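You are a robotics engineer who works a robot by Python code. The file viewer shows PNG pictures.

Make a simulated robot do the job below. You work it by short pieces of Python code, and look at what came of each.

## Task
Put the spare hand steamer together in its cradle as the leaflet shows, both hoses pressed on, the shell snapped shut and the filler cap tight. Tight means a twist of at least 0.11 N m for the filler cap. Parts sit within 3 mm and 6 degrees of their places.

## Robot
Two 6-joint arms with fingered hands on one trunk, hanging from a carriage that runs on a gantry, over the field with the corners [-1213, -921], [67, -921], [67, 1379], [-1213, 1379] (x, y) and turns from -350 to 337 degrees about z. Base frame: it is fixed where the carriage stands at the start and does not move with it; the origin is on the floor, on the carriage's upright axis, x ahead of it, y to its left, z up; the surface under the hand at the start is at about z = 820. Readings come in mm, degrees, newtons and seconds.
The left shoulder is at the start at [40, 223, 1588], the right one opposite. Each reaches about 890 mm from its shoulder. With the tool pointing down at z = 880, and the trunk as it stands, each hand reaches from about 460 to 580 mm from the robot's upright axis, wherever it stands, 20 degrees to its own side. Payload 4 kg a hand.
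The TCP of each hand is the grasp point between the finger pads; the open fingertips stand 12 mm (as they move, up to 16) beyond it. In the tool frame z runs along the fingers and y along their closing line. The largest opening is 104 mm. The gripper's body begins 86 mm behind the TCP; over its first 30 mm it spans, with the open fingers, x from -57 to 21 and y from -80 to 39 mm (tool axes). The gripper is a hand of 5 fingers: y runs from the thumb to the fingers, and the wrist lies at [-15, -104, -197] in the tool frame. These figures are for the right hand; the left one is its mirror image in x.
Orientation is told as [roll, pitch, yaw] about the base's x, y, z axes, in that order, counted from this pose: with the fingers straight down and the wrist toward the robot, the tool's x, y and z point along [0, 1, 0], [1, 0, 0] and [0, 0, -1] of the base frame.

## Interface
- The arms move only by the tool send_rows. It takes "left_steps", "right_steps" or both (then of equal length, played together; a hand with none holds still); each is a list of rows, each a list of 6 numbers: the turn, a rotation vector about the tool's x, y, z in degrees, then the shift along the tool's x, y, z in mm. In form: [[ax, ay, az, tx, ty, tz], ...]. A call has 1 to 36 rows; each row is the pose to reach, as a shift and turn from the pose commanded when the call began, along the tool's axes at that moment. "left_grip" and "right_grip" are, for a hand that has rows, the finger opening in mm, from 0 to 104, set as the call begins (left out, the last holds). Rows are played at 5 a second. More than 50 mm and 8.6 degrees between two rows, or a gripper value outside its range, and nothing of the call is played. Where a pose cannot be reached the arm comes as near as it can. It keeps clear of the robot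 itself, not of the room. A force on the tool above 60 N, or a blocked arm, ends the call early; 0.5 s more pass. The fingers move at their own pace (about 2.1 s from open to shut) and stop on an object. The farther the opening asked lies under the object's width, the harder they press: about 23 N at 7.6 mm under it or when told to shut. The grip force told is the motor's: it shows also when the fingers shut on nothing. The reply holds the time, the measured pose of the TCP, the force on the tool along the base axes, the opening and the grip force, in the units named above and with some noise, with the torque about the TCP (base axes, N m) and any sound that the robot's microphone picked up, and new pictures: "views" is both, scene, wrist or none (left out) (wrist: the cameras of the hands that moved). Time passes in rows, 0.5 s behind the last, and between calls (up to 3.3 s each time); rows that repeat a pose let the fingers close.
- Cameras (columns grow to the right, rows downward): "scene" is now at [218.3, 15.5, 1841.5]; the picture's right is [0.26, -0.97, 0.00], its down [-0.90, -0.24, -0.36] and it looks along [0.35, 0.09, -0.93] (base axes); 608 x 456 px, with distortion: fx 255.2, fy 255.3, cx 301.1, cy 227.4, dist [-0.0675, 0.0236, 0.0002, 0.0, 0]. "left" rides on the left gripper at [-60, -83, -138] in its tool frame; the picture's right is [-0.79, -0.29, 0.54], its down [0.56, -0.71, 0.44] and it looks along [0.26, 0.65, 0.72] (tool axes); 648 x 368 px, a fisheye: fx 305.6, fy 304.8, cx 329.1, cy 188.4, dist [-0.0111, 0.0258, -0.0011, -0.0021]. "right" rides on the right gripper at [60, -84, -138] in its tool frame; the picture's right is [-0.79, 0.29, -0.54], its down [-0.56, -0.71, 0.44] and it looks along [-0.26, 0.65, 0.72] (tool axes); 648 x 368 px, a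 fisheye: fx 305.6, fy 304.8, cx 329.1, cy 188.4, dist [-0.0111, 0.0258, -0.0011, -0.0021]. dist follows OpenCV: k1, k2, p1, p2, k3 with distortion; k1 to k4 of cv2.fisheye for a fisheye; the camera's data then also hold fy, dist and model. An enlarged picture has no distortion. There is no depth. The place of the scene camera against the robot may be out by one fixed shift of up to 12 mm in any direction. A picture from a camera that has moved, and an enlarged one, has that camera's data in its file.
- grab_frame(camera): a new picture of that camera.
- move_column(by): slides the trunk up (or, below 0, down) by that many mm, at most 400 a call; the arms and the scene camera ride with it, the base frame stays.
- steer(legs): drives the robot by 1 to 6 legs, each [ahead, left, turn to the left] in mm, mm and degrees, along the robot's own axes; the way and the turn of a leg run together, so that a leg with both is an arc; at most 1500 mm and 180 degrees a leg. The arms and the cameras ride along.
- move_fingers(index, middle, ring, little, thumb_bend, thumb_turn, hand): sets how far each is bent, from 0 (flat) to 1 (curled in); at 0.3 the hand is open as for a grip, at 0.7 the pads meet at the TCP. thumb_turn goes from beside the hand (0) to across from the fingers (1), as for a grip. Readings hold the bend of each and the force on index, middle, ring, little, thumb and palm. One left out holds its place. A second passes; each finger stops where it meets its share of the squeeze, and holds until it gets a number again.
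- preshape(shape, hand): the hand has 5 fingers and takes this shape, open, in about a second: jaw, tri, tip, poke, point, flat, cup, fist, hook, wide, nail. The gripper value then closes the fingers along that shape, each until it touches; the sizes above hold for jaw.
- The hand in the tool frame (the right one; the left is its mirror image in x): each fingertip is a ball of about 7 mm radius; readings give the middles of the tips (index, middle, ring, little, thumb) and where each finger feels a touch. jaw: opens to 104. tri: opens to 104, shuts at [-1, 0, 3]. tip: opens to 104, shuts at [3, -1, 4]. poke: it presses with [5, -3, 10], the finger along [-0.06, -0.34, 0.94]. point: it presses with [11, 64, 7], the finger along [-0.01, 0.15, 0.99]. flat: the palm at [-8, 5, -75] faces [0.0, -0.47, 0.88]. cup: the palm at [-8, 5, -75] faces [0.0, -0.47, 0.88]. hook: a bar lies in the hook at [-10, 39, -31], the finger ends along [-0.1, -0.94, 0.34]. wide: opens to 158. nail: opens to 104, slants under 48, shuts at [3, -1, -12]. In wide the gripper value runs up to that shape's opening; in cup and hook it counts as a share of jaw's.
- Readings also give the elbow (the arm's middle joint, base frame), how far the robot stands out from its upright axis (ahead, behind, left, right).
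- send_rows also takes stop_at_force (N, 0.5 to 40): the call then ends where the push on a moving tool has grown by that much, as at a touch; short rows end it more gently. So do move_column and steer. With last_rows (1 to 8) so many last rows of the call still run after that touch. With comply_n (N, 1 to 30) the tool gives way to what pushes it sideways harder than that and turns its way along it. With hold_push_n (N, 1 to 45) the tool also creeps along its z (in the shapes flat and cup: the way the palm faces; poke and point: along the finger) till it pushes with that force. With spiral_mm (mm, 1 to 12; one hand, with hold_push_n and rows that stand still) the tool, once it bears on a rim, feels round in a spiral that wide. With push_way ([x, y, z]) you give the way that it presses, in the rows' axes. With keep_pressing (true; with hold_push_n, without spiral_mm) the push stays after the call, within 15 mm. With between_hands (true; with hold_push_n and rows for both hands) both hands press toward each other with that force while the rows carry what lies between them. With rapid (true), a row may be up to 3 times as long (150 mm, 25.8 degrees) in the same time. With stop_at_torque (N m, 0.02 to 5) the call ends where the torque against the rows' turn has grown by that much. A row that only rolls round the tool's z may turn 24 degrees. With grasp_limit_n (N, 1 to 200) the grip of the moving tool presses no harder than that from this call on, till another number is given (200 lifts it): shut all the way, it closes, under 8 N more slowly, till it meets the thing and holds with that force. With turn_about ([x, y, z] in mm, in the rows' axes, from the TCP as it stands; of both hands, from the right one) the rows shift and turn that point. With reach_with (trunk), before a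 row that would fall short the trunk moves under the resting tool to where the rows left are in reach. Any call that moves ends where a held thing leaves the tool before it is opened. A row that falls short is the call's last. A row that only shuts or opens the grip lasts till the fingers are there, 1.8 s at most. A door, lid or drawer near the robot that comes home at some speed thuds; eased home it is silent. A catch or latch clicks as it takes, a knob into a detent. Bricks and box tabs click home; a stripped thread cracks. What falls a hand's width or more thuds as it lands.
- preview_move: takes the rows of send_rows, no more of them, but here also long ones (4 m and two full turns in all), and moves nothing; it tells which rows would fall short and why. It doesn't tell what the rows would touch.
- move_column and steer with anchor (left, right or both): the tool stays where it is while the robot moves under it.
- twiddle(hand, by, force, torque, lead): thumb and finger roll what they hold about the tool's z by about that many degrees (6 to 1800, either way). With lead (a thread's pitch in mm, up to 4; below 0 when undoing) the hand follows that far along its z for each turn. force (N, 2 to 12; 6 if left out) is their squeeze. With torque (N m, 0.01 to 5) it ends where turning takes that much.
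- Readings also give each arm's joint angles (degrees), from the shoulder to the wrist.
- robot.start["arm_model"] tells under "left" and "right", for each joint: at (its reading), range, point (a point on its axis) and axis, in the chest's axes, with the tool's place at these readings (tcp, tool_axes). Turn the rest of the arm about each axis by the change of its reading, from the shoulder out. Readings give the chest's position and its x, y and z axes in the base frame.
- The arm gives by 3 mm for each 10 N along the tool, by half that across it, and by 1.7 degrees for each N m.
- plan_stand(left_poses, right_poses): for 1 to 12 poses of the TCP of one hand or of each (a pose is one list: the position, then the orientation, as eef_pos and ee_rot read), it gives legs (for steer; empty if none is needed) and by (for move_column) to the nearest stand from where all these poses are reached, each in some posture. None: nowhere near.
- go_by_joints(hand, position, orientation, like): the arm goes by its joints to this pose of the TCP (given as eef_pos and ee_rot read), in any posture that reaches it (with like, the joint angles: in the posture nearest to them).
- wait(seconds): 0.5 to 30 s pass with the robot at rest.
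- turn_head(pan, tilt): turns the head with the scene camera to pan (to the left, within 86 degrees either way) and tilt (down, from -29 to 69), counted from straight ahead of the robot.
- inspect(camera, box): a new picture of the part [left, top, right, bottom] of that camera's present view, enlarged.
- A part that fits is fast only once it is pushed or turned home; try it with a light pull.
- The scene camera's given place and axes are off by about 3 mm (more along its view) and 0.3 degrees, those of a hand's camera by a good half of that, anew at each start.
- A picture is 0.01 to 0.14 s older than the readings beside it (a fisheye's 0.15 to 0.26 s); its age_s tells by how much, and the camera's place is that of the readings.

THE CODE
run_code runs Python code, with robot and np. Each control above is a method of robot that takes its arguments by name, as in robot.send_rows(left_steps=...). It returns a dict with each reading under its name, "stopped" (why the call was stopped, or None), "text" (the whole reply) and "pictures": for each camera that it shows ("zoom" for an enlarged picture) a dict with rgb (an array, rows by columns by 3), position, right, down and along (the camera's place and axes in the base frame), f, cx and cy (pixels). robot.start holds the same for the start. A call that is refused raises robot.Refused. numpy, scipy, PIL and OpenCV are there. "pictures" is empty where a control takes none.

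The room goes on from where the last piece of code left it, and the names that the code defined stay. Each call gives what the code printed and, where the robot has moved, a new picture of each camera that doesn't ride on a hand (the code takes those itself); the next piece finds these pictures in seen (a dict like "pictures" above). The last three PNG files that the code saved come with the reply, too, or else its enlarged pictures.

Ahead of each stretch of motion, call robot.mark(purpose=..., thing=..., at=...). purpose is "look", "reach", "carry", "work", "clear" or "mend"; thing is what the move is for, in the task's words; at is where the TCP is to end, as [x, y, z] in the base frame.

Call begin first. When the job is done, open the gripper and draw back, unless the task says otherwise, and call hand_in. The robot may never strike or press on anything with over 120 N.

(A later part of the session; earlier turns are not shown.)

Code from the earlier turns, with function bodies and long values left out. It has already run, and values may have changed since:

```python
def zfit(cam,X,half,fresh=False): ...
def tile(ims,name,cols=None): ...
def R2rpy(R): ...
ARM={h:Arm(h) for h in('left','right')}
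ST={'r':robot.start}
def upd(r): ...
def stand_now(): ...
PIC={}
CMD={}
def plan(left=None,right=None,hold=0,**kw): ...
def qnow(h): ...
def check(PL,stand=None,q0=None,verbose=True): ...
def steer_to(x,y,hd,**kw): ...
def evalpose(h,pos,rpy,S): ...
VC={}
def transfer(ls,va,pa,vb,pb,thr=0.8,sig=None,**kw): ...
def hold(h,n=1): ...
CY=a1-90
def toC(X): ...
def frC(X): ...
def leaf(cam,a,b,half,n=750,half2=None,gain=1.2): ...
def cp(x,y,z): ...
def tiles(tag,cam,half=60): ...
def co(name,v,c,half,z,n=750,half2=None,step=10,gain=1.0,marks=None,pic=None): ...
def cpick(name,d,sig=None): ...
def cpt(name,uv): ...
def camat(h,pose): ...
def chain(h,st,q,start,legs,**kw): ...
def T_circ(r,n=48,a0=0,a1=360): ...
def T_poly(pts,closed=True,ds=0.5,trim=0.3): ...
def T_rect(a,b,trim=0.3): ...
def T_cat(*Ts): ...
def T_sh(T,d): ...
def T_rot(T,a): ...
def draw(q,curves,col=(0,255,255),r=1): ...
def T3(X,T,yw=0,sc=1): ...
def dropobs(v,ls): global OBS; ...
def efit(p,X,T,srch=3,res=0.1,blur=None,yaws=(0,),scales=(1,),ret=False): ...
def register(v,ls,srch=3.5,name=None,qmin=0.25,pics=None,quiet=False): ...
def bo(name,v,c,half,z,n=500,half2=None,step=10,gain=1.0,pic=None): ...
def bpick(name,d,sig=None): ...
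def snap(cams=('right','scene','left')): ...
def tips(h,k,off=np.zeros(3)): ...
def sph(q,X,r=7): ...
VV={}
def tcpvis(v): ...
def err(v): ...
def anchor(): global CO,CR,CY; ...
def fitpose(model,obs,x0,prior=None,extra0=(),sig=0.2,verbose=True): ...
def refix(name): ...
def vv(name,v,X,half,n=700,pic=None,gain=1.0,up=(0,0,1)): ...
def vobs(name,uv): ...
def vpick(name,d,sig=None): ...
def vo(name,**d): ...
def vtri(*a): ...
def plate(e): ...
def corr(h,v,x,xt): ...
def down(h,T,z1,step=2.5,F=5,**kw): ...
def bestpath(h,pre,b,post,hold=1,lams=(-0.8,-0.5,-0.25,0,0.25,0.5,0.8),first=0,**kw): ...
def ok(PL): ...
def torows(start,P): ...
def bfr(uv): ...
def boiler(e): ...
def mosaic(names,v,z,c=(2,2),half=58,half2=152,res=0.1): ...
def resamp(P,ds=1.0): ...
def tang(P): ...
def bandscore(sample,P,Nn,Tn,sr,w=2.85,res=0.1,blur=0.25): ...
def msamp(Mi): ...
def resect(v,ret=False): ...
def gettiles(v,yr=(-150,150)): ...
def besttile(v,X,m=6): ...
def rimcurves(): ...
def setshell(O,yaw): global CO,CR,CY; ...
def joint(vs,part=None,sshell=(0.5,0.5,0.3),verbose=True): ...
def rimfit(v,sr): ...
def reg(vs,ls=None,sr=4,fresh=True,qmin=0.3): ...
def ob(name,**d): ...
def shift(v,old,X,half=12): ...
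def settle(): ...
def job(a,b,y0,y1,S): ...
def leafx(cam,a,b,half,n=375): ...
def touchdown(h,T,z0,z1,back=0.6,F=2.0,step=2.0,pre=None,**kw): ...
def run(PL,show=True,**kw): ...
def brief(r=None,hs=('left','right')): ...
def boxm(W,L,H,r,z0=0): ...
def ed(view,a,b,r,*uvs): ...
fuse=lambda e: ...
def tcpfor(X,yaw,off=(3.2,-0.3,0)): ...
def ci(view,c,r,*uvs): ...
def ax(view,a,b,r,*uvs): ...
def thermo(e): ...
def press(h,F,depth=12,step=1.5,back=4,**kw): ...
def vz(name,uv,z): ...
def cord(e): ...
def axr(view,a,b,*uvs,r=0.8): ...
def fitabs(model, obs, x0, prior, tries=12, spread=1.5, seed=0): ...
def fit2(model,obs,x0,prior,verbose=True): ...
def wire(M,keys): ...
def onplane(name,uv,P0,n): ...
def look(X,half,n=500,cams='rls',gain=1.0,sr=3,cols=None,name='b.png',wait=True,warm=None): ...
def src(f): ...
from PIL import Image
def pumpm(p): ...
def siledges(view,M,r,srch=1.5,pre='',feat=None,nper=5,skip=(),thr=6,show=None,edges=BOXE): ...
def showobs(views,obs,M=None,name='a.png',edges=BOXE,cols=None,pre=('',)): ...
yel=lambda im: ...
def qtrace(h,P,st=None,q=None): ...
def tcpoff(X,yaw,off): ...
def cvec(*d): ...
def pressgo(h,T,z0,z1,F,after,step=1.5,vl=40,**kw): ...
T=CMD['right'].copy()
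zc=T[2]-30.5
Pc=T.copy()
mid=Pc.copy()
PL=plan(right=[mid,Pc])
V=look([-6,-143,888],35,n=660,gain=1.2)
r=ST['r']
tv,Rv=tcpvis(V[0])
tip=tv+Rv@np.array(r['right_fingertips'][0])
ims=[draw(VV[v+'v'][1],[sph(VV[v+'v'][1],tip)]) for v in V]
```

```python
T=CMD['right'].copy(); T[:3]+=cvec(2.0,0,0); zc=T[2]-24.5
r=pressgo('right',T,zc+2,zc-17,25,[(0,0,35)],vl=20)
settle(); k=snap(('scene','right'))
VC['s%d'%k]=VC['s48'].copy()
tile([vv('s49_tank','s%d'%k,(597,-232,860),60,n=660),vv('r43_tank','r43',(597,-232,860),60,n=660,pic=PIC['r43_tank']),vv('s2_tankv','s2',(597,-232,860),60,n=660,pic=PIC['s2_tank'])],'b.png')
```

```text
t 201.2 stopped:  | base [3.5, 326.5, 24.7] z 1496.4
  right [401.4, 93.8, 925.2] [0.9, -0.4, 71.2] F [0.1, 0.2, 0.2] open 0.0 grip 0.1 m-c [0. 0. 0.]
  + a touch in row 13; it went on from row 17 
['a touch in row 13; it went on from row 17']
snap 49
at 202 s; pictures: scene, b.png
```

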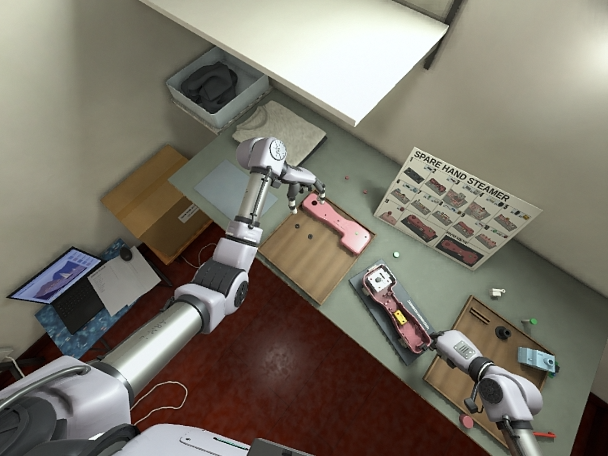

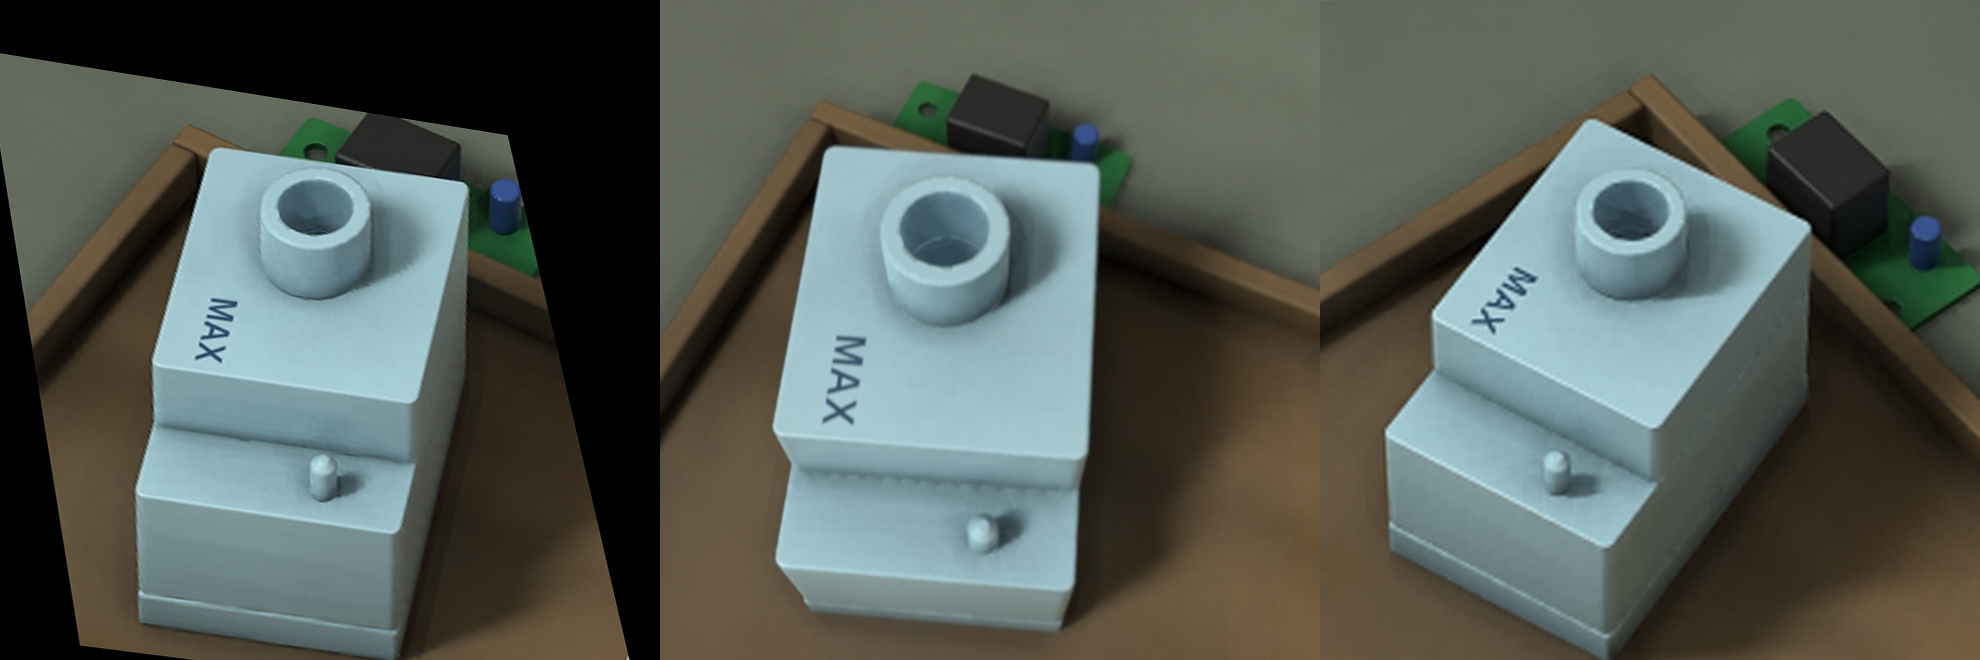

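```python
def tankm(p):
    W,L,H,S,H1,ny,nh,px,py=p; r=1.0; a=W/2-r; b=L/2-r
    d=dict(c=(0,0,H/2),FT=(a,-b,H-.3),BT=(-a,-b,H-.3),FS=(a,b-S,H-.3),BS=(-a,b-S,H-.3),FH=(a,b,H1-.3),BH=(-a,b,H1-.3),FH0=(a,b,.3),BH0=(-a,b,.3),FT0=(a,-b,.3),BT0=(-a,-b,.3),FS1=(a,b-S,H1),BS1=(-a,b-S,H1),nk=(0,ny,H+nh),nb=(0,ny,H),pt=(px,py,H1+9),pb=(px,py,H1))
    return d
o1=ob('s49_tank',FT=(212,153),BT=(465,186),BS=(412,401),FS=(156,363),FH=(140,489),BH=(397,531),FH0=(141,621),BH0=(396,657),nk=(316,207),pt=(324,460),pb=(322,492))
o2=ob('r43_tank',FT=(168,151),BT=(436,168),BS=(424,455),FS=(118,428),FH=(120,562),BH=(410,586),FH0=(148,610),BH0=(399,628),nk=(286,229),pt=(323,521),pb=(323,540))
o3=ob('s2_tankv',FT=(271,124),BT=(486,226),BS=(336,426),FS=(116,316),FH=(69,431),BH=(288,543),FH0=(72,548),BH0=(289,657),nk=(311,211),pt=(237,456),pb=(237,484))
x0=np.r_[toC([597,-232,826]),0,0,37,48,70,50,16,35,-15,14,-9,26]
x,M=fit2(tankm,o1+o2+o3,x0,[20,20,10,.1,.1,20]+[20]*9); print(frC(x[:3]),x[5]+CY+90)
xt=x.copy()
for oo in(o1,o2,o3):
    x,M=fit2(tankm,oo,np.r_[xt[:2],825.8,xt[3:]],[20,20,.1,.1,.1,20]+[20]*9); print(frC(x[:3]),x[5]+CY+90)
```

```text
pose [ 289.32 -373.2   823.17    0.18   -0.09   38.77   49.51   72.69   51.85   17.39   36.58  -12.58   13.07   -9.1    28.88] 
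  sd [0.14 0.12 0.31 0.09 0.09 0.09 0.11 0.28 0.42 0.23 0.32 0.48 0.69 0.12 0.2 ] 
  res [2.74 2.22 1.98 3.19 3.65 2.58 3.07 2.76 2.61 2.85 2.5  1.79 0.83 1.29 1.89 1.48 1.54 2.65 1.2  1.42 1.49 1.57 1.46 0.73 0.14 1.18 1.72 0.78 1.23 0.82 0.47
 0.82 0.65]
[ 599.28 -221.22  823.17] 110.24179033682556
pose [ 284.72 -372.82  825.8     0.18   -0.11   38.75   48.55   69.37   54.28   15.31   37.05  -11.98   12.86   -8.91   28.12] 
  sd [0.63 0.52 0.1  0.1  0.1  0.24 0.22 1.49 1.62 1.38 0.47 1.79 1.99 0.27 0.85] 
  res [0.24 0.23 0.29 0.25 0.42 0.36 0.36 0.23 0.   0.18 0.18]
[ 595.03 -219.4   825.8 ] 110.22977285650482
pose [ 289.52 -371.42  825.8     0.26   -0.13   38.5    49.66   72.31   51.78   17.1    36.04  -12.09   13.22   -9.05   28.41] 
  sd [0.26 0.26 0.1  0.1  0.09 0.12 0.22 0.64 0.89 0.35 0.77 1.42 2.28 0.17 0.35] 
  res [0.11 0.11 0.28 0.29 0.55 0.34 0.68 0.24 0.   0.3  0.3 ]
[ 600.03 -219.59  825.8 ] 109.97653132173406
pose [ 286.57 -372.81  825.8     0.19   -0.1    38.91   48.12   70.65   52.48   16.55   36.9   -11.16   14.14   -9.02   28.56] 
  sd [0.38 0.18 0.1  0.1  0.1  0.24 0.23 0.56 0.76 0.5  0.52 0.64 0.89 0.3  0.43] 
  res [0.33 0.26 0.1  0.08 0.2  0.16 0.43 0.21 0.   0.15 0.15]
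[ 596.79 -219.97  825.8 ] 110.38212464727022
at 202 s; pictures: none, as the robot has not moved
```

```python
TANK=np.array([49,71.5,52,17,36.5,-12,13.5,-9,28.5])
ims=[bo('s2_pcb','s2',(615,-302),45,823,n=640),bo('s1_pcb','s1',(615,-302),45,823,n=640),bo('r43_pcb','r43',(615,-302),45,823,n=640)]
ims+=[bo('s41_pcb','s41',(615,-302),45,823,n=640),bo('l1_pcb','l1',(615,-302),45,823,n=640),leafx('scene',0.115,0.455,14,n=640)]
tile(ims,'a.png',3)
tile([co('s49_mid','s49',(-6,25),50,866,n=900,pic=zfit('scene',frC([-6,25,866]),55),gain=1.3)],'b.png')
```

```text
at 202 s; pictures: a.png, b.png
```

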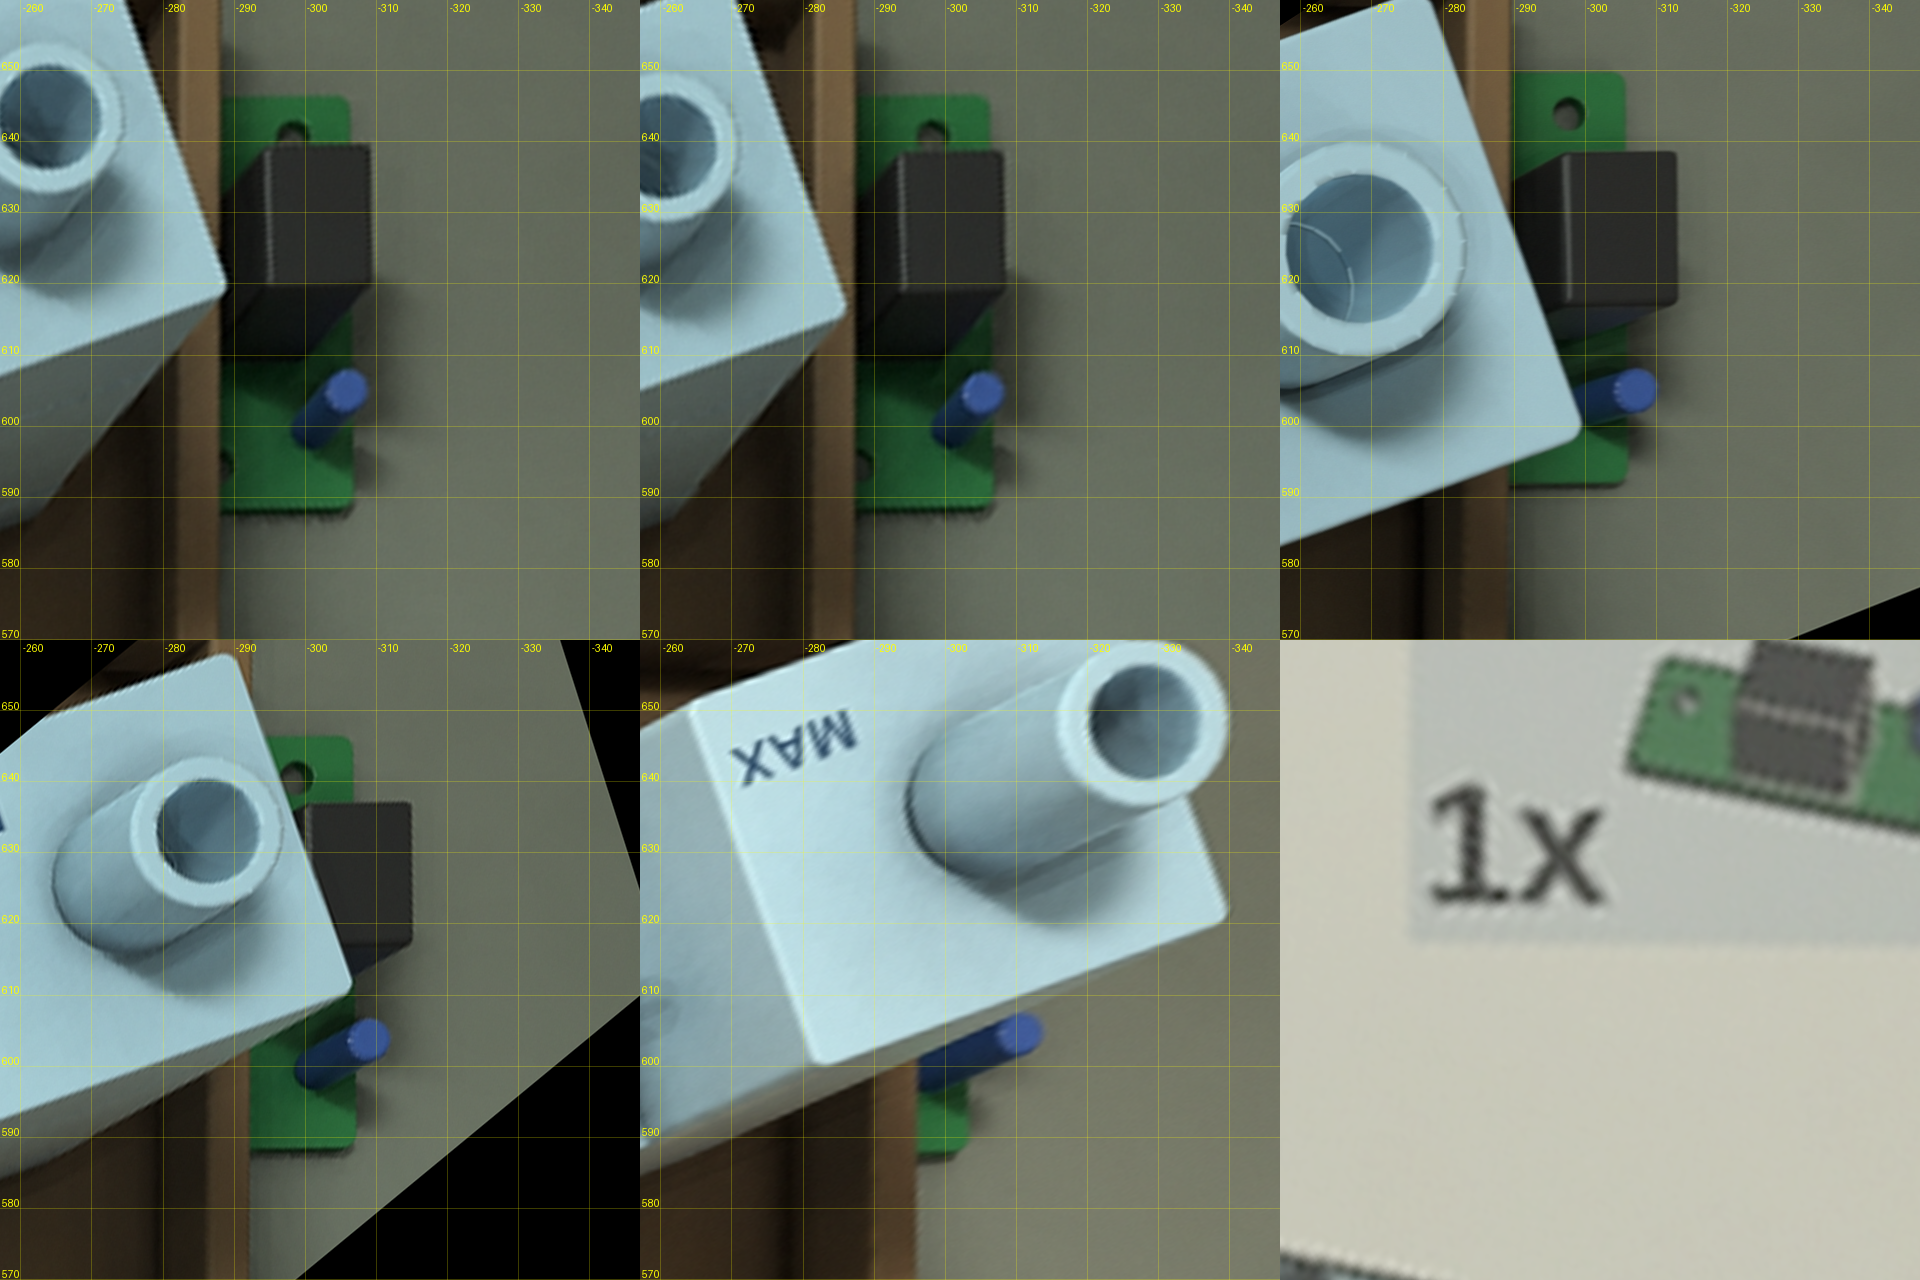

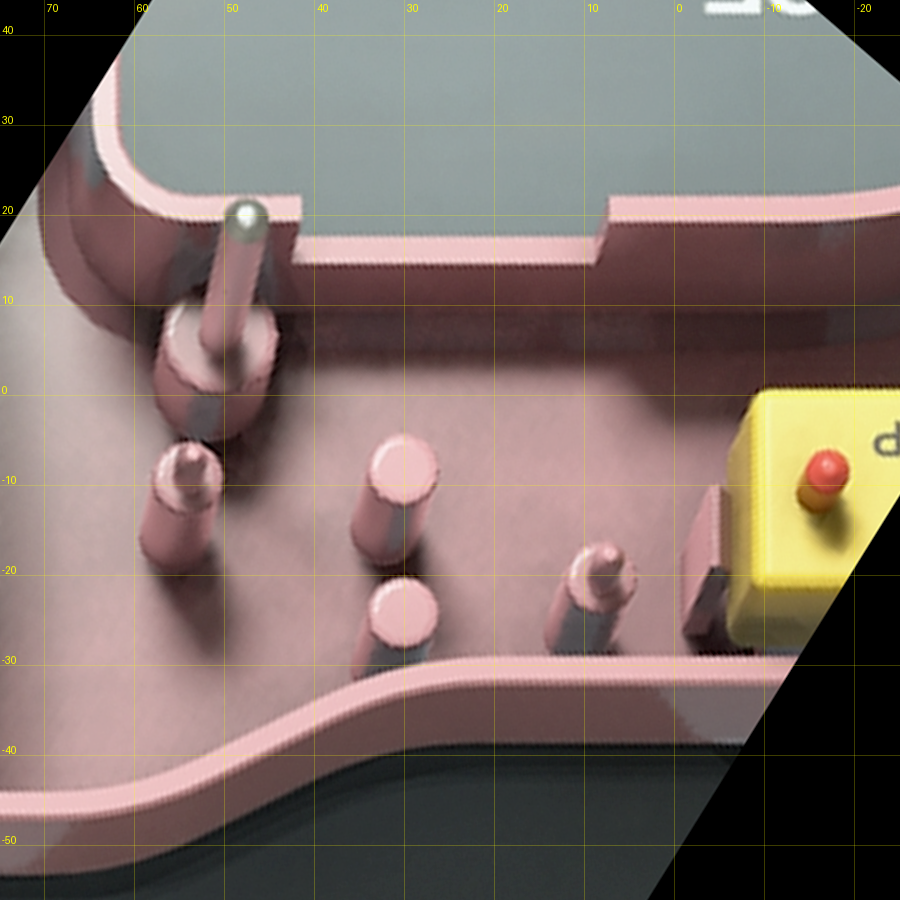

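```python
import time
S7=np.array([(x_,y_,h_,z_) for x_ in(-150,-80,0,60) for y_ in range(-350,501,50) for h_ in range(-50,71,10) for z_ in(1380,1440,1497)],float); print(S7.shape)
EV={}
def ev(h,pos,yaw,S=S7,rp=(0,0)):
    key=(h,tuple(np.round(pos)),yaw,id(S),rp)
    if key not in EV: EV[key]=np.minimum(evalpose(h,np.array(pos,float),(*rp,yaw),S)[0],evalpose(h,np.array(pos,float)+[0,0,55],(*rp,yaw),S)[0])
    return EV[key]
def top(m,n=5,S=S7):
    i=np.argsort(-m)[:n]; return [(tuple(S[j].astype(int).tolist()),round(float(m[j]))) for j in i]
t0=time.time()
J={}
J['tank20']=np.minimum(ev('right',(598,-224,872),20),ev('right',cp(-6,-97,893),-19))
J['tank110']=np.minimum(ev('right',(598,-224,872),110),ev('right',cp(-6,-97,893),71))
J['tank-70']=np.minimum(ev('right',(598,-224,872),-70),ev('right',cp(-6,-97,893),-109))
J['pcb-12']=np.minimum(ev('right',(619,-292,839),-12),ev('right',cp(-13,28,881),-121))
J['pcb168']=np.minimum(ev('right',(619,-292,839),168),ev('right',cp(-13,28,881),59))
J['pcb90']=np.minimum(ev('right',(619,-302,839),78),ev('right',cp(-13,28,881),-31))
for k_,m in J.items(): print(k_,top(m))
print(time.time()-t0)
cur=np.array([stand_now()]); print(cur, evalpose('right',np.array([598,-224,872.]),(0,0,20),cur))
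```

```text
(2808, 4)
tank20 [((-150, -250, 70, 1440), 14), ((-80, 250, 30, 1380), 13), ((-80, -300, 70, 1440), 13), ((-150, -250, 60, 1380), 12), ((-80, -350, 70, 1380), 11)]
tank110 [((-80, -100, 60, 1440), 27), ((-80, -250, 70, 1440), 27), ((-150, -300, 70, 1380), 25), ((-150, -250, 70, 1380), 24), ((-80, -300, 70, 1440), 23)]
tank-70 [((60, 350, 20, 1497), 2), ((60, 400, 40, 1497), 2), ((-80, 0, 40, 1497), 2), ((60, 350, 50, 1497), 1), ((60, 400, 30, 1497), 1)]
pcb-12 [((0, 200, 30, 1497), -12), ((60, 500, 50, 1380), -99), ((60, 500, 40, 1497), -99), ((60, 500, 40, 1440), -99), ((60, 500, 40, 1380), -99)]
pcb168 [((0, -300, 70, 1440), 13), ((0, -300, 70, 1380), 13), ((0, -150, 70, 1440), 12), ((0, -100, 70, 1440), 11), ((0, -250, 70, 1440), 10)]
pcb90 [((-80, -100, 50, 1380), -3), ((-80, -50, 50, 1380), -8), ((0, -150, 60, 1440), -42), ((60, -50, 60, 1497), -56), ((60, -100, 70, 1497), -59)]
8.178056240081787
[[   3.2  327.5   24.7 1496.4]] (array([-99.]), array([[  4.01,  49.04,  35.21, 104.79, -43.37, -69.52]]))
at 202 s; pictures: none, as the robot has not moved
```

```python
ims=[bo('s2_red','s2',(403,-312),70,828,n=640),bo('s2_blue','s2',(317,-345),35,828,n=640),bo('r15_trigger','r15',(720,-38),35,838,n=640)]
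ims+=[vv('s2_redv','s2',(403,-312,830),65,n=640,pic=PIC['s2_red']),vv('l1_bluev','l1',(317,-345,828),30,n=640,pic=PIC['l1_blue']),vv('r15_trigv','r15',(720,-38,832),35,n=640,pic=PIC['r15_trigger'])]
ims+=[vv('l1_redv','l1',(403,-312,830),60,n=640,pic=PIC['l1_red']),vv('r43_springv','r43',(412,-185,832),15,n=640,pic=PIC['r43_spring']),vv('r15_filtv','r15',(692,-165,840),35,n=640,pic=PIC['r15_filter'])]
tile(ims,'a.png',3)
```

```text
at 202 s; pictures: a.png
```

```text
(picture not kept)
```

```python
S7=np.array([(x_,y_,h_,z_) for x_ in(-220,-150,-80,-10,55) for y_ in range(-350,501,50) for h_ in range(-20,91,10) for z_ in(1400,1460)],float); print(S7.shape); EV={}
def ev(h,pos,yaw,S=None,rp=(0,0)):
    S=S7 if S is None else S
    key=(h,tuple(np.round(pos)),yaw,id(S),rp)
    if key not in EV: EV[key]=np.minimum(evalpose(h,np.array(pos,float),(*rp,yaw),S)[0],evalpose(h,np.array(pos,float)+[0,0,50],(*rp,yaw),S)[0])
    return EV[key]
def top(m,n=5,S=None):
    S=S7 if S is None else S
    i=np.argsort(-m)[:n]; return [(tuple(S[j].astype(int).tolist()),round(float(m[j]))) for j in i]
anyy=[-100,-60,-20,20,60,100,140]
JOBS={'tank':((598,-224,872),cp(-6,-97,893),[(20,-19),(200,161)]),
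'pcb':((619,-292,839),cp(-13,28,881),[(168,59),(-12,-121)]),
'filter':((692,-165,862),cp(-6,-105,925),[(a,b) for a in anyy for b in anyy]),
'trigger':((718,-25,845),cp(14,28,882),[(-147,-19),(33,161),(-57,71),(123,251)]),
'red':((408,-308,843),cp(-15,36,897),[(33,-19),(-147,-19),(33,161),(-147,161)]),
'blue':((317,-338,840),cp(-15,-53,897),[(-70,-19),(110,-19),(-70,161),(110,161)]),
'spring':((412,-185,836),cp(10,50,892),[(a,b) for a in anyy for b in anyy])}
t0=time.time()
for n,(a,b,opts) in JOBS.items():
    if len(opts)>4:
        mp=np.max([ev('right',a,y) for y in anyy],0); mq=np.max([ev('right',b,y) for y in anyy],0); print(n,(np.minimum(mp,mq)>8).sum(),top(np.minimum(mp,mq),3)); continue
    for y0,y1 in opts:
        m=np.minimum(ev('right',a,y0),ev('right',b,y1)); print(n,y0,y1,'pick',(ev('right',a,y0)>8).sum(),'place',(ev('right',b,y1)>8).sum(),'both',(m>8).sum(),top(m,3) if m.max()>0 else '')
print(time.time()-t0)
```

```text
(2160, 4)
tank 20 -19 pick 434 place 478 both 24 [((-220, -200, 60, 1400), 21), ((-150, -300, 70, 1400), 19), ((-220, 0, 50, 1400), 16)]
tank 200 161 pick 45 place 334 both 34 [((-10, -350, 90, 1460), 25), ((-10, -250, 80, 1460), 23), ((55, -300, 80, 1460), 21)]
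pcb 168 59 pick 65 place 600 both 16 [((-10, -350, 80, 1400), 23), ((-10, -300, 80, 1460), 18), ((-10, -300, 80, 1400), 16)]
pcb -12 -121 pick 397 place 2 both 0 
filter 316 [((-80, -300, 80, 1400), 41), ((-80, -350, 80, 1400), 40), ((-10, -300, 80, 1460), 39)]
trigger -147 -19 pick 0 place 512 both 0 [((55, 300, 60, 1400), 1), ((55, 250, 50, 1400), -9), ((55, 500, 90, 1460), -99)]
trigger 33 161 pick 261 place 278 both 28 [((55, -250, 80, 1400), 19), ((55, -150, 70, 1460), 18), ((55, -300, 90, 1400), 17)]
trigger -57 71 pick 261 place 627 both 167 [((-10, 0, 70, 1460), 32), ((-10, 50, 60, 1460), 32), ((-80, 0, 70, 1400), 30)]
trigger 123 251 pick 41 place 8 both 0 
red 33 -19 pick 453 place 421 both 1 [((-220, 100, 40, 1460), 9), ((-220, 150, 30, 1400), 3), ((-220, 100, 30, 1400), 2)]
red -147 -19 pick 38 place 421 both 3 [((-150, 200, 50, 1400), 11), ((-80, 300, 40, 1400), 10), ((-150, 200, 40, 1400), 9)]
red 33 161 pick 453 place 290 both 0 
red -147 161 pick 38 place 290 both 1 [((55, 350, 40, 1460), 10), ((-80, 200, 50, 1460), 5), ((-80, 150, 30, 1460), 4)]
blue -70 -19 pick 496 place 442 both 37 [((-220, 250, 30, 1460), 21), ((-150, 300, 30, 1460), 20), ((-150, 350, 20, 1400), 20)]
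blue 110 -19 pick 385 place 442 both 4 [((-220, 0, 50, 1460), 16), ((-220, -50, 50, 1460), 15), ((-150, 150, 40, 1400), 10)]
blue -70 161 pick 496 place 326 both 12 [((-80, -200, 70, 1460), 14), ((-80, -150, 60, 1460), 14), ((-10, -150, 50, 1460), 12)]
blue 110 161 pick 385 place 326 both 0 [((-150, 0, 50, 1460), 6), ((-150, 50, 50, 1460), 4), ((-80, 0, 40, 1460), 3)]
spring 426 [((-220, 300, 30, 1400), 40), ((-220, 200, 40, 1460), 38), ((-80, 350, 30, 1460), 38)]
28.496100664138794
at 202 s; pictures: none, as the robot has not moved
```

```python
S8=np.array([(x_,y_,h_,z_) for x_ in(-40,-10,20,50) for y_ in range(-400,-99,30) for h_ in range(60,101,5) for z_ in(1380,1420,1460,1497)],float); print(S8.shape)
E=lambda p,y: ev('right',p,y,S8)
mt=np.minimum(E((598,-224,872),200),E(cp(-6,-97,893),161)); mp=np.minimum(E((619,-292,839),168),E(cp(-13,28,881),59))
mf=np.minimum(np.max([E((692,-165,862),y) for y in(20,60,100,140)],0),np.max([E(cp(-6,-105,925),y) for y in(20,60,100,140)],0))
mg1=np.minimum(E((718,-25,845),33),E(cp(14,28,882),161)); mg2=np.minimum(E((718,-25,845),-57),E(cp(14,28,882),71))
print('tank+pcb',top(np.minimum(mt,mp),6,S8))
print('+filter',top(np.min([mt,mp,mf],0),6,S8))
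print('+trig across',top(np.min([mt,mp,mf,mg1],0),6,S8))
print('+trig along',top(np.min([mt,mp,mf,mg2],0),6,S8))
print(ARM['right'].rng)
```

```text
(1584, 4)
tank+pcb [((20, -310, 85, 1460), 21), ((20, -310, 80, 1460), 21), ((-10, -340, 85, 1420), 21), ((50, -310, 85, 1497), 21), ((20, -340, 85, 1460), 20), ((50, -280, 85, 1497), 20)]
+filter [((20, -310, 80, 1460), 21), ((20, -340, 85, 1460), 20), ((50, -310, 85, 1497), 20), ((50, -340, 85, 1460), 19), ((20, -280, 80, 1460), 19), ((20, -340, 80, 1420), 18)]
+trig across [((-10, -160, 70, 1420), 13), ((50, -220, 80, 1460), 11), ((20, -220, 75, 1420), 10), ((20, -100, 70, 1460), 9), ((-10, -100, 65, 1420), 9), ((50, -160, 75, 1497), 9)]
+trig along [((50, -250, 80, 1460), 13), ((-10, -160, 70, 1420), 13), ((20, -220, 75, 1420), 12), ((-10, -190, 70, 1420), 11), ((20, -250, 75, 1420), 11), ((20, -280, 80, 1420), 11)]
[[ -66.  170.]
 [ -23.  147.]
 [   2.  144.]
 [-164.  164.]
 [-115.  115.]
 [-172.  172.]]
at 202 s; pictures: none, as the robot has not moved
```

```python
def showq(st,L,h='right'):
    S=np.array([st],float); print(st)
    for n,p,y in L:
        m,Q=evalpose(h,np.array(p,float),(0,0,y) if np.ndim(y)==0 else y,S); m2,_=evalpose(h,np.array(p,float)+[0,0,50],(0,0,y) if np.ndim(y)==0 else y,S); print('  %-10s'%n,y,m.round(0),m2.round(0),Q[0].round(0))
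L=[('tank',(598,-224,872),200),('->',cp(-6,-97,893),161),('tank',(598,-224,872),20),('->',cp(-6,-97,893),-19),('pcb',(619,-292,839),168),('->',cp(-13,28,881),59),('filter',(692,-165,862),60),('filter',(692,-165,862),20),('->',cp(-6,-105,925),60),('trig',(718,-25,845),33),('->',cp(14,28,882),161),('trig',(718,-25,845),-57),('->',cp(14,28,882),71)]
for st in((-10,-160,70,1420),(50,-250,80,1460),(20,-220,75,1420),(50,-160,75,1497)): showq(st,L)
```

```text
(-10, -160, 70, 1420)
  tank       200 [23.] [26.] [ -23.   60.   76.   87.  -92. -149.]
  ->         161 [17.] [13.] [  9.  19.  91.  57. -98. -85.]
  tank       20 [-99.] [-99.] [-66.  62.  96. -32. -33. 138.]
  ->         -19 [-3.] [-6.] [  4. -12.  85. -49. -89.  91.]
  pcb        168 [24.] [26.] [ -20.   58.   50.  102.  -85. -148.]
  ->         59 [13.] [13.] [ 10.  -1.  83.  -9. -56.  13.]
  filter     60 [-12.] [-99.] [-47.  65.  83.  70.  -3.   3.]
  filter     20 [13.] [-99.] [-44.  55.  84.  -1. -28.  95.]
  ->         60 [16.] [16.] [-12.   1. 114.  -6. -66.  11.]
  trig       33 [20.] [24.] [-11.  41.  73.  19. -35.  42.]
  ->         161 [22.] [15.] [  40.   14.   42.   47.  -91. -103.]
  trig       -57 [23.] [22.] [ 21.  27.  43.  -8. -82. 115.]
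  ->         71 [24.] [25.] [ 10.   6.  84.   7. -57.  -2.]
(50, -250, 80, 1460)
  tank       200 [34.] [21.] [ -31.   57.   83.   89.  -81. -138.]
  ->         161 [27.] [22.] [ 10.  16.  82.  53. -88. -83.]
  tank       20 [9.] [-99.] [-57.  38.  99. -27. -41. 114.]
  ->         -19 [-1.] [-3.] [ 11. -11.  69. -47. -90. 106.]
  pcb        168 [30.] [14.] [ -36.   57.   65.  112.  -68. -139.]
  ->         59 [14.] [13.] [ 15.  -1.  66. -18. -48.  29.]
  filter     60 [-99.] [-99.] [-45.  49.  74. -16.   1.  80.]
  filter     20 [21.] [11.] [-42.  44.  86. -10. -36. 101.]
  ->         60 [9.] [7.] [ -8.  -4. 102. -17. -59.  22.]
  trig       33 [19.] [26.] [-14.  36.  71.   4. -34.  60.]
  ->         161 [-99.] [24.] [  47.   14.   22.   47.  -77. -106.]
  trig       -57 [19.] [21.] [ 19.  25.  39.  -6. -82. 125.]
  ->         71 [22.] [23.] [ 14.   4.  70.  -2. -47.  10.]
(20, -220, 75, 1420)
  tank       200 [30.] [18.] [ -30.   63.   84.   93.  -85. -140.]
  ->         161 [19.] [15.] [ 12.  17.  88.  54. -96. -81.]
  tank       20 [1.] [-99.] [-65.  54. 103. -24. -41. 125.]
  ->         -19 [-4.] [-6.] [  9. -13.  78. -49. -92.  97.]
  pcb        168 [31.] [12.] [ -35.   63.   66.  114.  -72. -140.]
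  ->         59 [13.] [12.] [ 14.  -2.  76. -14. -55.  20.]
  filter     60 [-99.] [-99.] [-49.  58.  78.  -6.   2.  76.]
  filter     20 [20.] [-99.] [-46.  54.  90.  -4. -36. 101.]
  ->         60 [10.] [9.] [ -8.  -3. 110. -12. -67.  15.]
  trig       33 [23.] [29.] [-13.  40.  76.  12. -38.  52.]
  ->         161 [10.] [20.] [  47.   13.   30.   46.  -85. -104.]
  trig       -57 [26.] [18.] [ 20.  27.  46.  -7. -87. 120.]
  ->         71 [22.] [23.] [ 14.   4.  78.   2. -55.   4.]
(50, -160, 75, 1497)
  tank       200 [23.] [24.] [ -29.   50.   75.   82.  -83. -149.]
  ->         161 [28.] [23.] [  1.  15.  87.  52. -87. -88.]
  tank       20 [9.] [-99.] [-57.  36.  85. -42. -28. 125.]
  ->         -19 [-6.] [-9.] [ -1. -14.  75. -51. -83. 105.]
  pcb        168 [18.] [25.] [ -23.   49.   45.  100.  -77. -154.]
  ->         59 [10.] [9.] [  5.  -4.  73. -19. -43.  25.]
  filter     60 [-26.] [-99.] [-41.  43.  63. -12.  11.  66.]
  filter     20 [8.] [13.] [-41.  40.  75. -21. -23. 104.]
  ->         60 [6.] [4.] [-19.  -6. 105. -16. -50.  18.]
  trig       33 [9.] [16.] [-16.  33.  65.   2. -24.  57.]
  ->         161 [22.] [25.] [  32.   13.   42.   49.  -81. -104.]
  trig       -57 [21.] [27.] [ 12.  24.  41.  -7. -76. 125.]
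  ->         71 [19.] [19.] [  4.   2.  76.  -1. -44.   5.]
at 202 s; pictures: none, as the robot has not moved
```

```python
L=[('tank',(598,-224,872),200),('->',cp(-6,-97,893),161),('pcb',(619,-292,839),168),('->',cp(-13,28,881),59),('filter',(692,-165,862),0),('filter',(692,-165,862),140),('->',cp(-6,-105,925),100),('->',cp(-6,-105,925),130),('trig',(718,-25,845),-57),('->',cp(14,28,882),71),('trig',(718,-25,845),123)]
for st in((55,-250,80,1497),(55,-250,75,1497),(50,-250,80,1460),(50,-250,77,1460)): showq(st,L)
```

```text
(55, -250, 80, 1497)
  tank       200 [30.] [31.] [ -24.   48.   75.   81.  -85. -142.]
  ->         161 [31.] [25.] [ 12.  14.  74.  51. -84. -88.]
  pcb        168 [29.] [25.] [ -26.   49.   54.  103.  -72. -143.]
  ->         59 [13.] [13.] [ 17.  -1.  56. -22. -40.  34.]
  filter     0 [34.] [27.] [-31.  34.  79. -10. -49. 105.]
  filter     140 [11.] [37.] [   0.   49.   31.  101.  -75. -126.]
  ->         100 [27.] [29.] [ -7.   8.  99.  21. -57. -22.]
  ->         130 [38.] [40.] [ -1.  15.  95.  44. -69. -53.]
  trig       -57 [-10.] [26.] [ 32.  23.  10. -13. -65. 129.]
  ->         71 [21.] [21.] [ 16.   3.  60.  -3. -40.  11.]
  trig       123 [-99.] [14.] [  30.   40.    6.   86.  -70. -119.]
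(55, -250, 75, 1497)
  tank       200 [23.] [26.] [ -15.   43.   73.   72.  -92. -143.]
  ->         161 [29.] [22.] [ 17.   9.  68.  45. -86. -92.]
  pcb        168 [32.] [33.] [ -19.   47.   55.   94.  -77. -140.]
  ->         59 [8.] [6.] [ 21.  -6.  50. -25. -37.  32.]
  filter     0 [35.] [36.] [-24.  31.  78. -11. -50.  96.]
  filter     140 [8.] [37.] [  11.   46.   28.   90.  -77. -126.]
  ->         100 [19.] [19.] [ -3.   2.  96.  19. -60. -29.]
  ->         130 [29.] [30.] [  4.   9.  90.  40. -74. -58.]
  trig       -57 [-99.] [18.] [ 27.  19.  27. -13. -74. 125.]
  ->         71 [15.] [14.] [ 21.  -1.  54.  -5. -38.   7.]
  trig       123 [-99.] [-99.] [  19.   38.   33.   83.  -70. -103.]
(50, -250, 80, 1460)
  tank       200 [34.] [21.] [ -31.   57.   83.   89.  -81. -138.]
  ->         161 [27.] [22.] [ 10.  16.  82.  53. -88. -83.]
  pcb        168 [30.] [14.] [ -36.   57.   65.  112.  -68. -139.]
  ->         59 [14.] [13.] [ 15.  -1.  66. -18. -48.  29.]
  filter     0 [29.] [19.] [-37.  41.  88.  -5. -54. 108.]
  filter     140 [30.] [36.] [ -14.   56.   50.  112.  -69. -117.]
  ->         100 [30.] [30.] [ -8.  10. 106.  21. -63. -19.]
  ->         130 [41.] [34.] [ -2.  18. 101.  45. -73. -48.]
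  trig       -57 [19.] [21.] [ 19.  25.  39.  -6. -82. 125.]
  ->         71 [22.] [23.] [ 14.   4.  70.  -2. -47.  10.]
  trig       123 [-99.] [31.] [  8.  46.  42.  94. -66. -98.]
(50, -250, 77, 1460)
  tank       200 [28.] [30.] [ -25.   53.   82.   84.  -87. -138.]
  ->         161 [25.] [19.] [ 14.  13.  79.  49. -90. -85.]
  pcb        168 [35.] [20.] [ -31.   55.   66.  106.  -71. -136.]
  ->         59 [10.] [9.] [ 17.  -4.  63. -20. -46.  27.]
  filter     0 [34.] [26.] [-32.  38.  87.  -6. -55. 102.]
  filter     140 [30.] [44.] [  -8.   54.   50.  105.  -72. -115.]
  ->         100 [24.] [25.] [ -5.   6. 104.  20. -65. -24.]
  ->         130 [35.] [32.] [  2.  13.  99.  42. -77. -52.]
  trig       -57 [13.] [22.] [ 24.  23.  33. -11. -80. 124.]
  ->         71 [18.] [18.] [ 17.   1.  67.  -3. -47.   7.]
  trig       123 [-99.] [29.] [  25.   42.   23.   84.  -70. -107.]
at 202 s; pictures: none, as the robot has not moved
```

```python
robot.mark(purpose='reach',thing='tank',at=[600.0,-224.0,872.0])
r=steer_to(52,-250,80)
hov=np.array([600,-224,922,0,0,200.2])
PL=bestpath('right',[],hov,[],hold=0); ok(PL); print(qtrace('right',PL['right']).round(0))
```

```text
t 205.4 stopped:  | base [54.0, -250.0, 80.5] z 1497.2
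  left [62.9, 308.3, 1058.7] [-27.9, 3.6, 32.5] F [0.3, -0.8, 0.1] open 71.8 grip 0.0 m-c [0. 0. 0.]
  right [470.4, -57.1, 925.1] [1.0, -0.5, 126.9] F [0.8, -0.1, 0.5] open 0.0 grip 0.1 m-c [0. 0. 0.]
  + cut short leg 1
lam 0.25 right rows 12 margins [30. 70. 35. 68. 26. 35.] err 0.0 maxdq 10 qend [ -35.   60.   86.   93.  -78. -137.] elbow [ 562. -370. 1340.] wrist [ 693. -174. 1119.]
[[ -36.   47.  109.   72.  -41.  -53.    0.]
 [ -36.   49.  108.   78.  -43.  -61.    0.]
 [ -35.   52.  106.   84.  -46.  -71.    0.]
 [ -34.   54.  103.   90.  -50.  -80.    0.]
 [ -34.   55.  101.   93.  -55.  -89.    0.]
 [ -33.   56.   98.   95.  -59.  -97.    0.]
 [ -33.   57.   96.   96.  -64. -105.    0.]
 [ -33.   58.   94.   96.  -68. -112.    0.]
 [ -33.   59.   91.   96.  -72. -120.    0.]
 [ -34.   60.   89.   95.  -76. -128.    0.]
 [ -34.   60.   87.   94.  -77. -134.    0.]
 [ -35.   60.   86.   93.  -78. -137.    0.]]
at 205 s; pictures: scene
```

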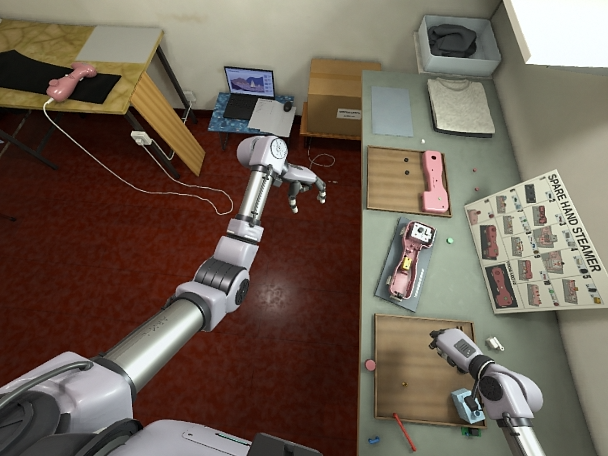

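```python
r=run(PL)
r=upd(robot.preshape(shape='tri',hand='right')); settle(); brief()
k=snap(); v='r%d'%k; s='s%d'%k
tile([vv(v+'_tank',v,(598,-222,862),55,n=660),vv(s+'_tank',s,(598,-222,862),55,n=660),vv(s+'_pcb',s,(617,-294,828),40,n=660),Image.fromarray(PIC[v+'_full']['rgb']),Image.fromarray(PIC['l%d_full'%k]['rgb']),vv('l%d_cr'%k,'l%d'%k,frC([0,0,870]),160,n=660)],'a.png',3)
```

```text
t 208.1 stopped:  | base [54.2, -250.3, 80.5] z 1497.2
  right [601.2, -223.3, 923.0] [-0.2, -0.4, -159.7] F [-0.8, 0.0, 0.2] open 0.0 grip 0.0 m-c [1.2 0.7 1. ]
t 209.6 stopped:  | base [54.2, -250.3, 80.5] z 1497.2
  left [63.0, 308.1, 1058.8] [-27.9, 3.6, 32.5] F [0.4, -0.4, 0.7] open 71.8 grip 0.2 m-c [ 0.1 -0.2  0.1]
  right [600.8, -223.0, 923.0] [0.0, -0.4, -159.8] F [0.4, -0.3, 0.2] open 97.0 grip 0.2 m-c [0.8 1.  1. ]
  + left_mean force [-0.02, 0.09, 0.07]
  + right_mean force [0.28, 0.25, -0.2]
snap 50
at 210 s; pictures: scene, a.png
```

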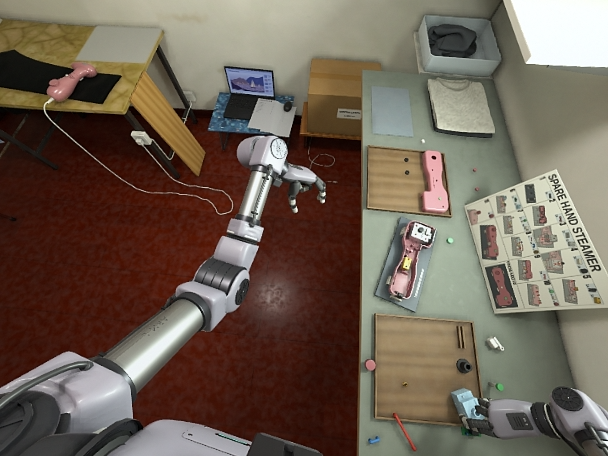

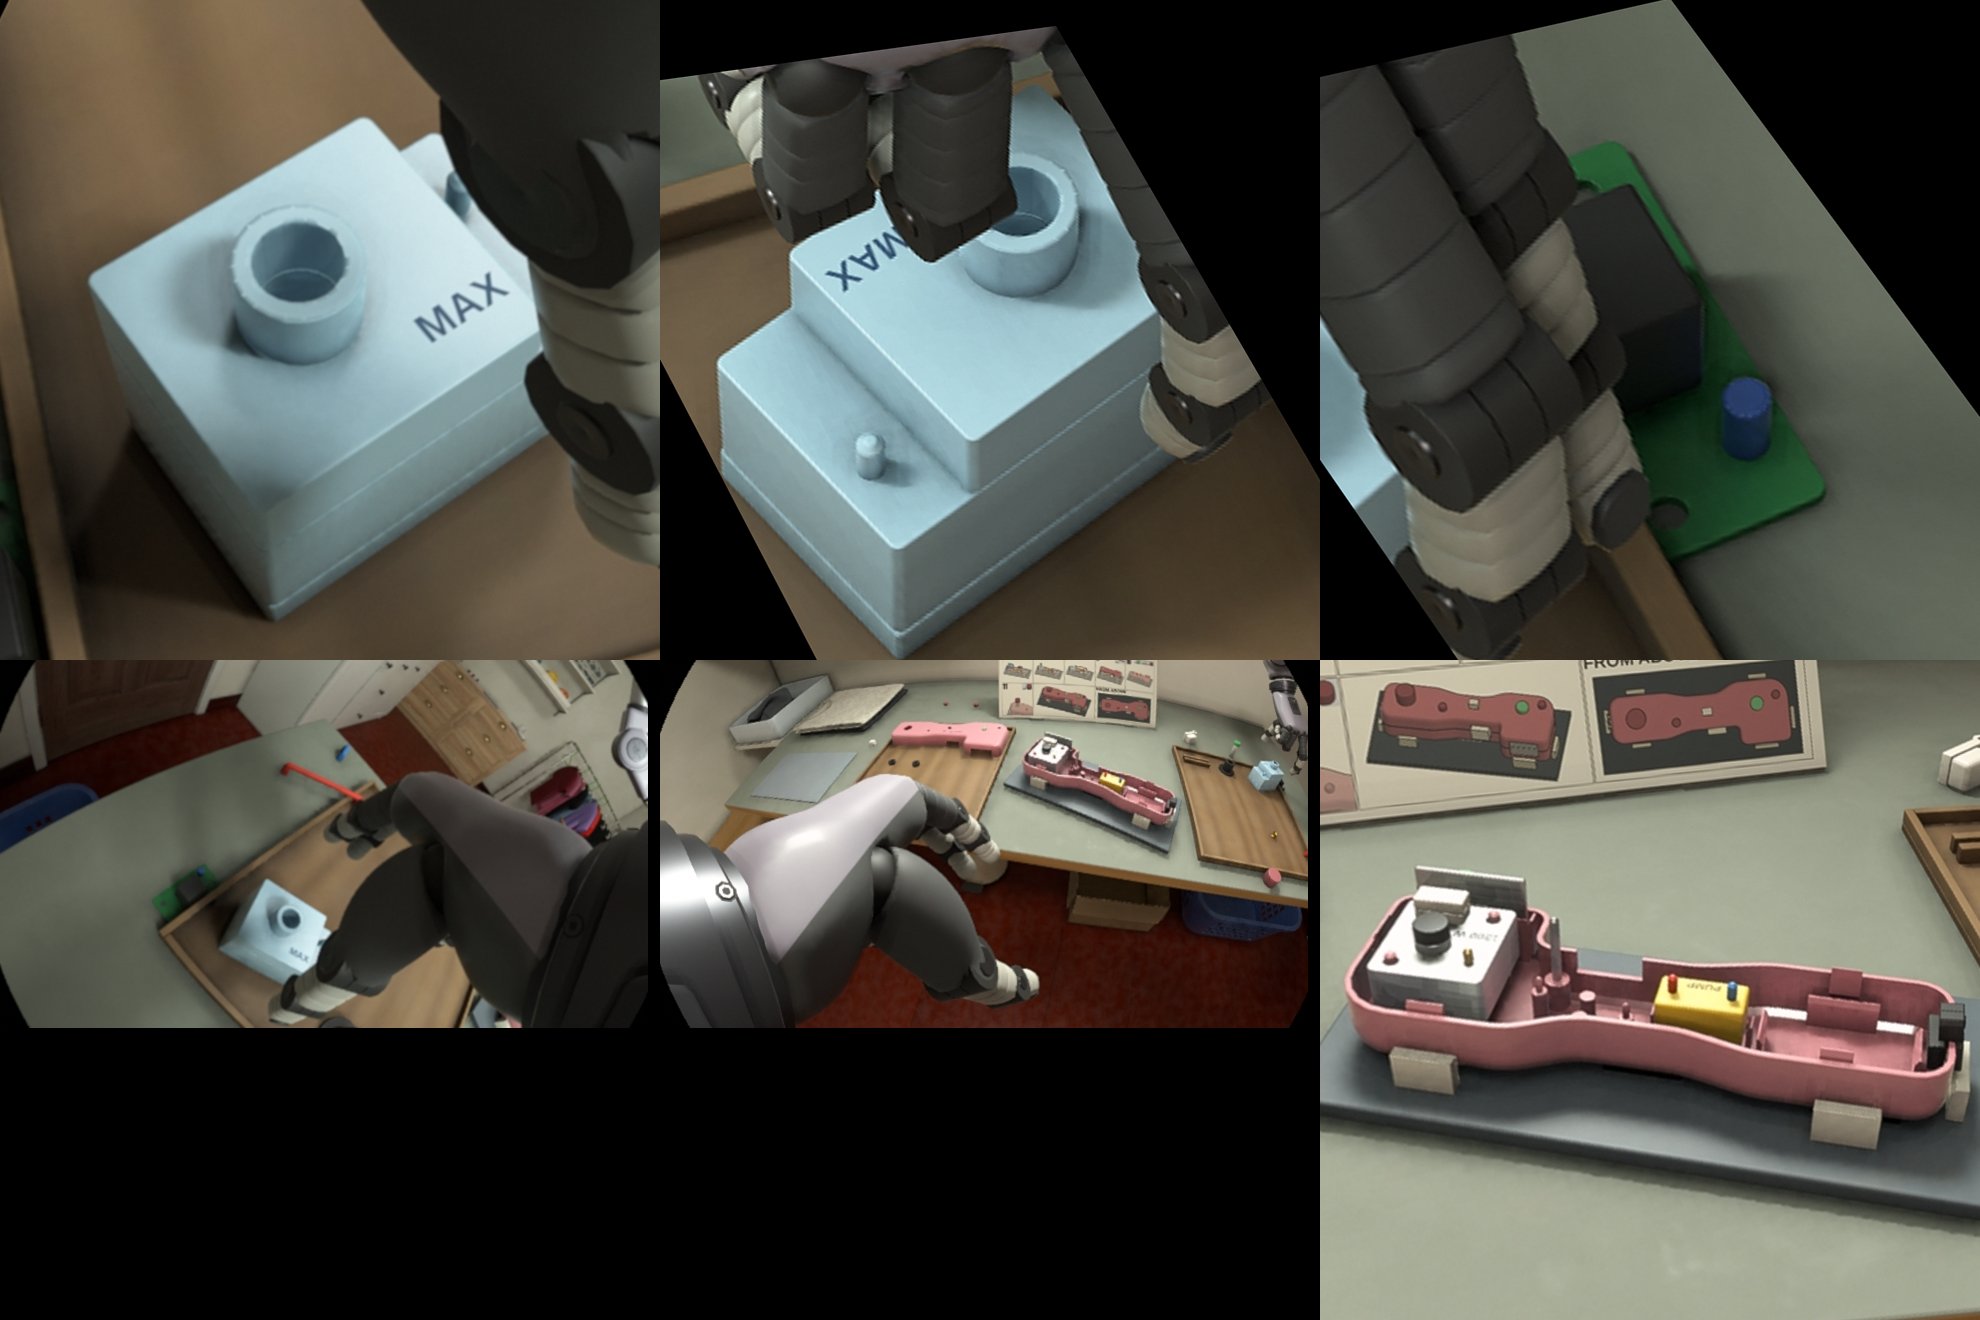

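```python
o=ob('r50_tank',BT=(95,281),BS=(364,123),FT=(274,507),FT0=(275,614),nk=(299,262),BH=(436,138))
x,M=fit2(tankm,o,np.r_[xt[:2],826.5,0,0,38.6,TANK],[20,20,1.5,.1,.1,20]+[.5]*9); print(frC(x[:3]),x[5]+CY+90, tcpvis('r50')[0],R2rpy(tcpvis('r50')[1])); xk=x.copy()
PIC['r50_pcb']=zfit('right',(617,-294,828),45)
reg(['l50','s50'])
tile([co('s50_pk','s50',(-6,-93),50,859,n=950,pic=zfit('scene',frC([-6,-93,859]),60),gain=1.2),co('r48_pk','s49',(-6,-93),50,859,n=950,pic=besttile('s48',frC([-6,-93,859]),45) or PIC['s49_full'],gain=1.2)],'a.png')
tile([bo('r50_pcb','r50',(617,-294),42,822,n=950),vv('r50_pcbv','r50',(617,-294,828),36,n=950,pic=PIC['r50_pcb'],gain=1.4)],'b.png')
```

```text
pose [ 286.66 -369.33  825.36   -0.17    0.03   38.87   48.63   70.99   52.84   16.91   35.4   -11.87   14.24   -9.     28.5 ] 
  sd [0.51 0.12 0.98 0.09 0.1  0.21 0.32 0.36 0.37 0.27 0.39 0.24 0.36 0.5  0.5 ] 
  res [0.3  0.11 0.93 0.62 0.25 0.31]
[ 597.98 -216.7   825.36] 110.34592117396598 [ 600.76 -223.18  924.15] [   0.03   -0.19 -159.82]
l50 [ 0.49  0.55 -1.33  0.31  0.02 -0.21] rim 102/141 0.15 marks [0.04]
s50 [-0.38 -1.03  0.03 -0.05  0.02  0.03] rim 267/267 0.05 marks [0.15 0.28]
shell [444.03 225.63   0.  ] -18.34
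at 215 s; pictures: a.png, b.png
```

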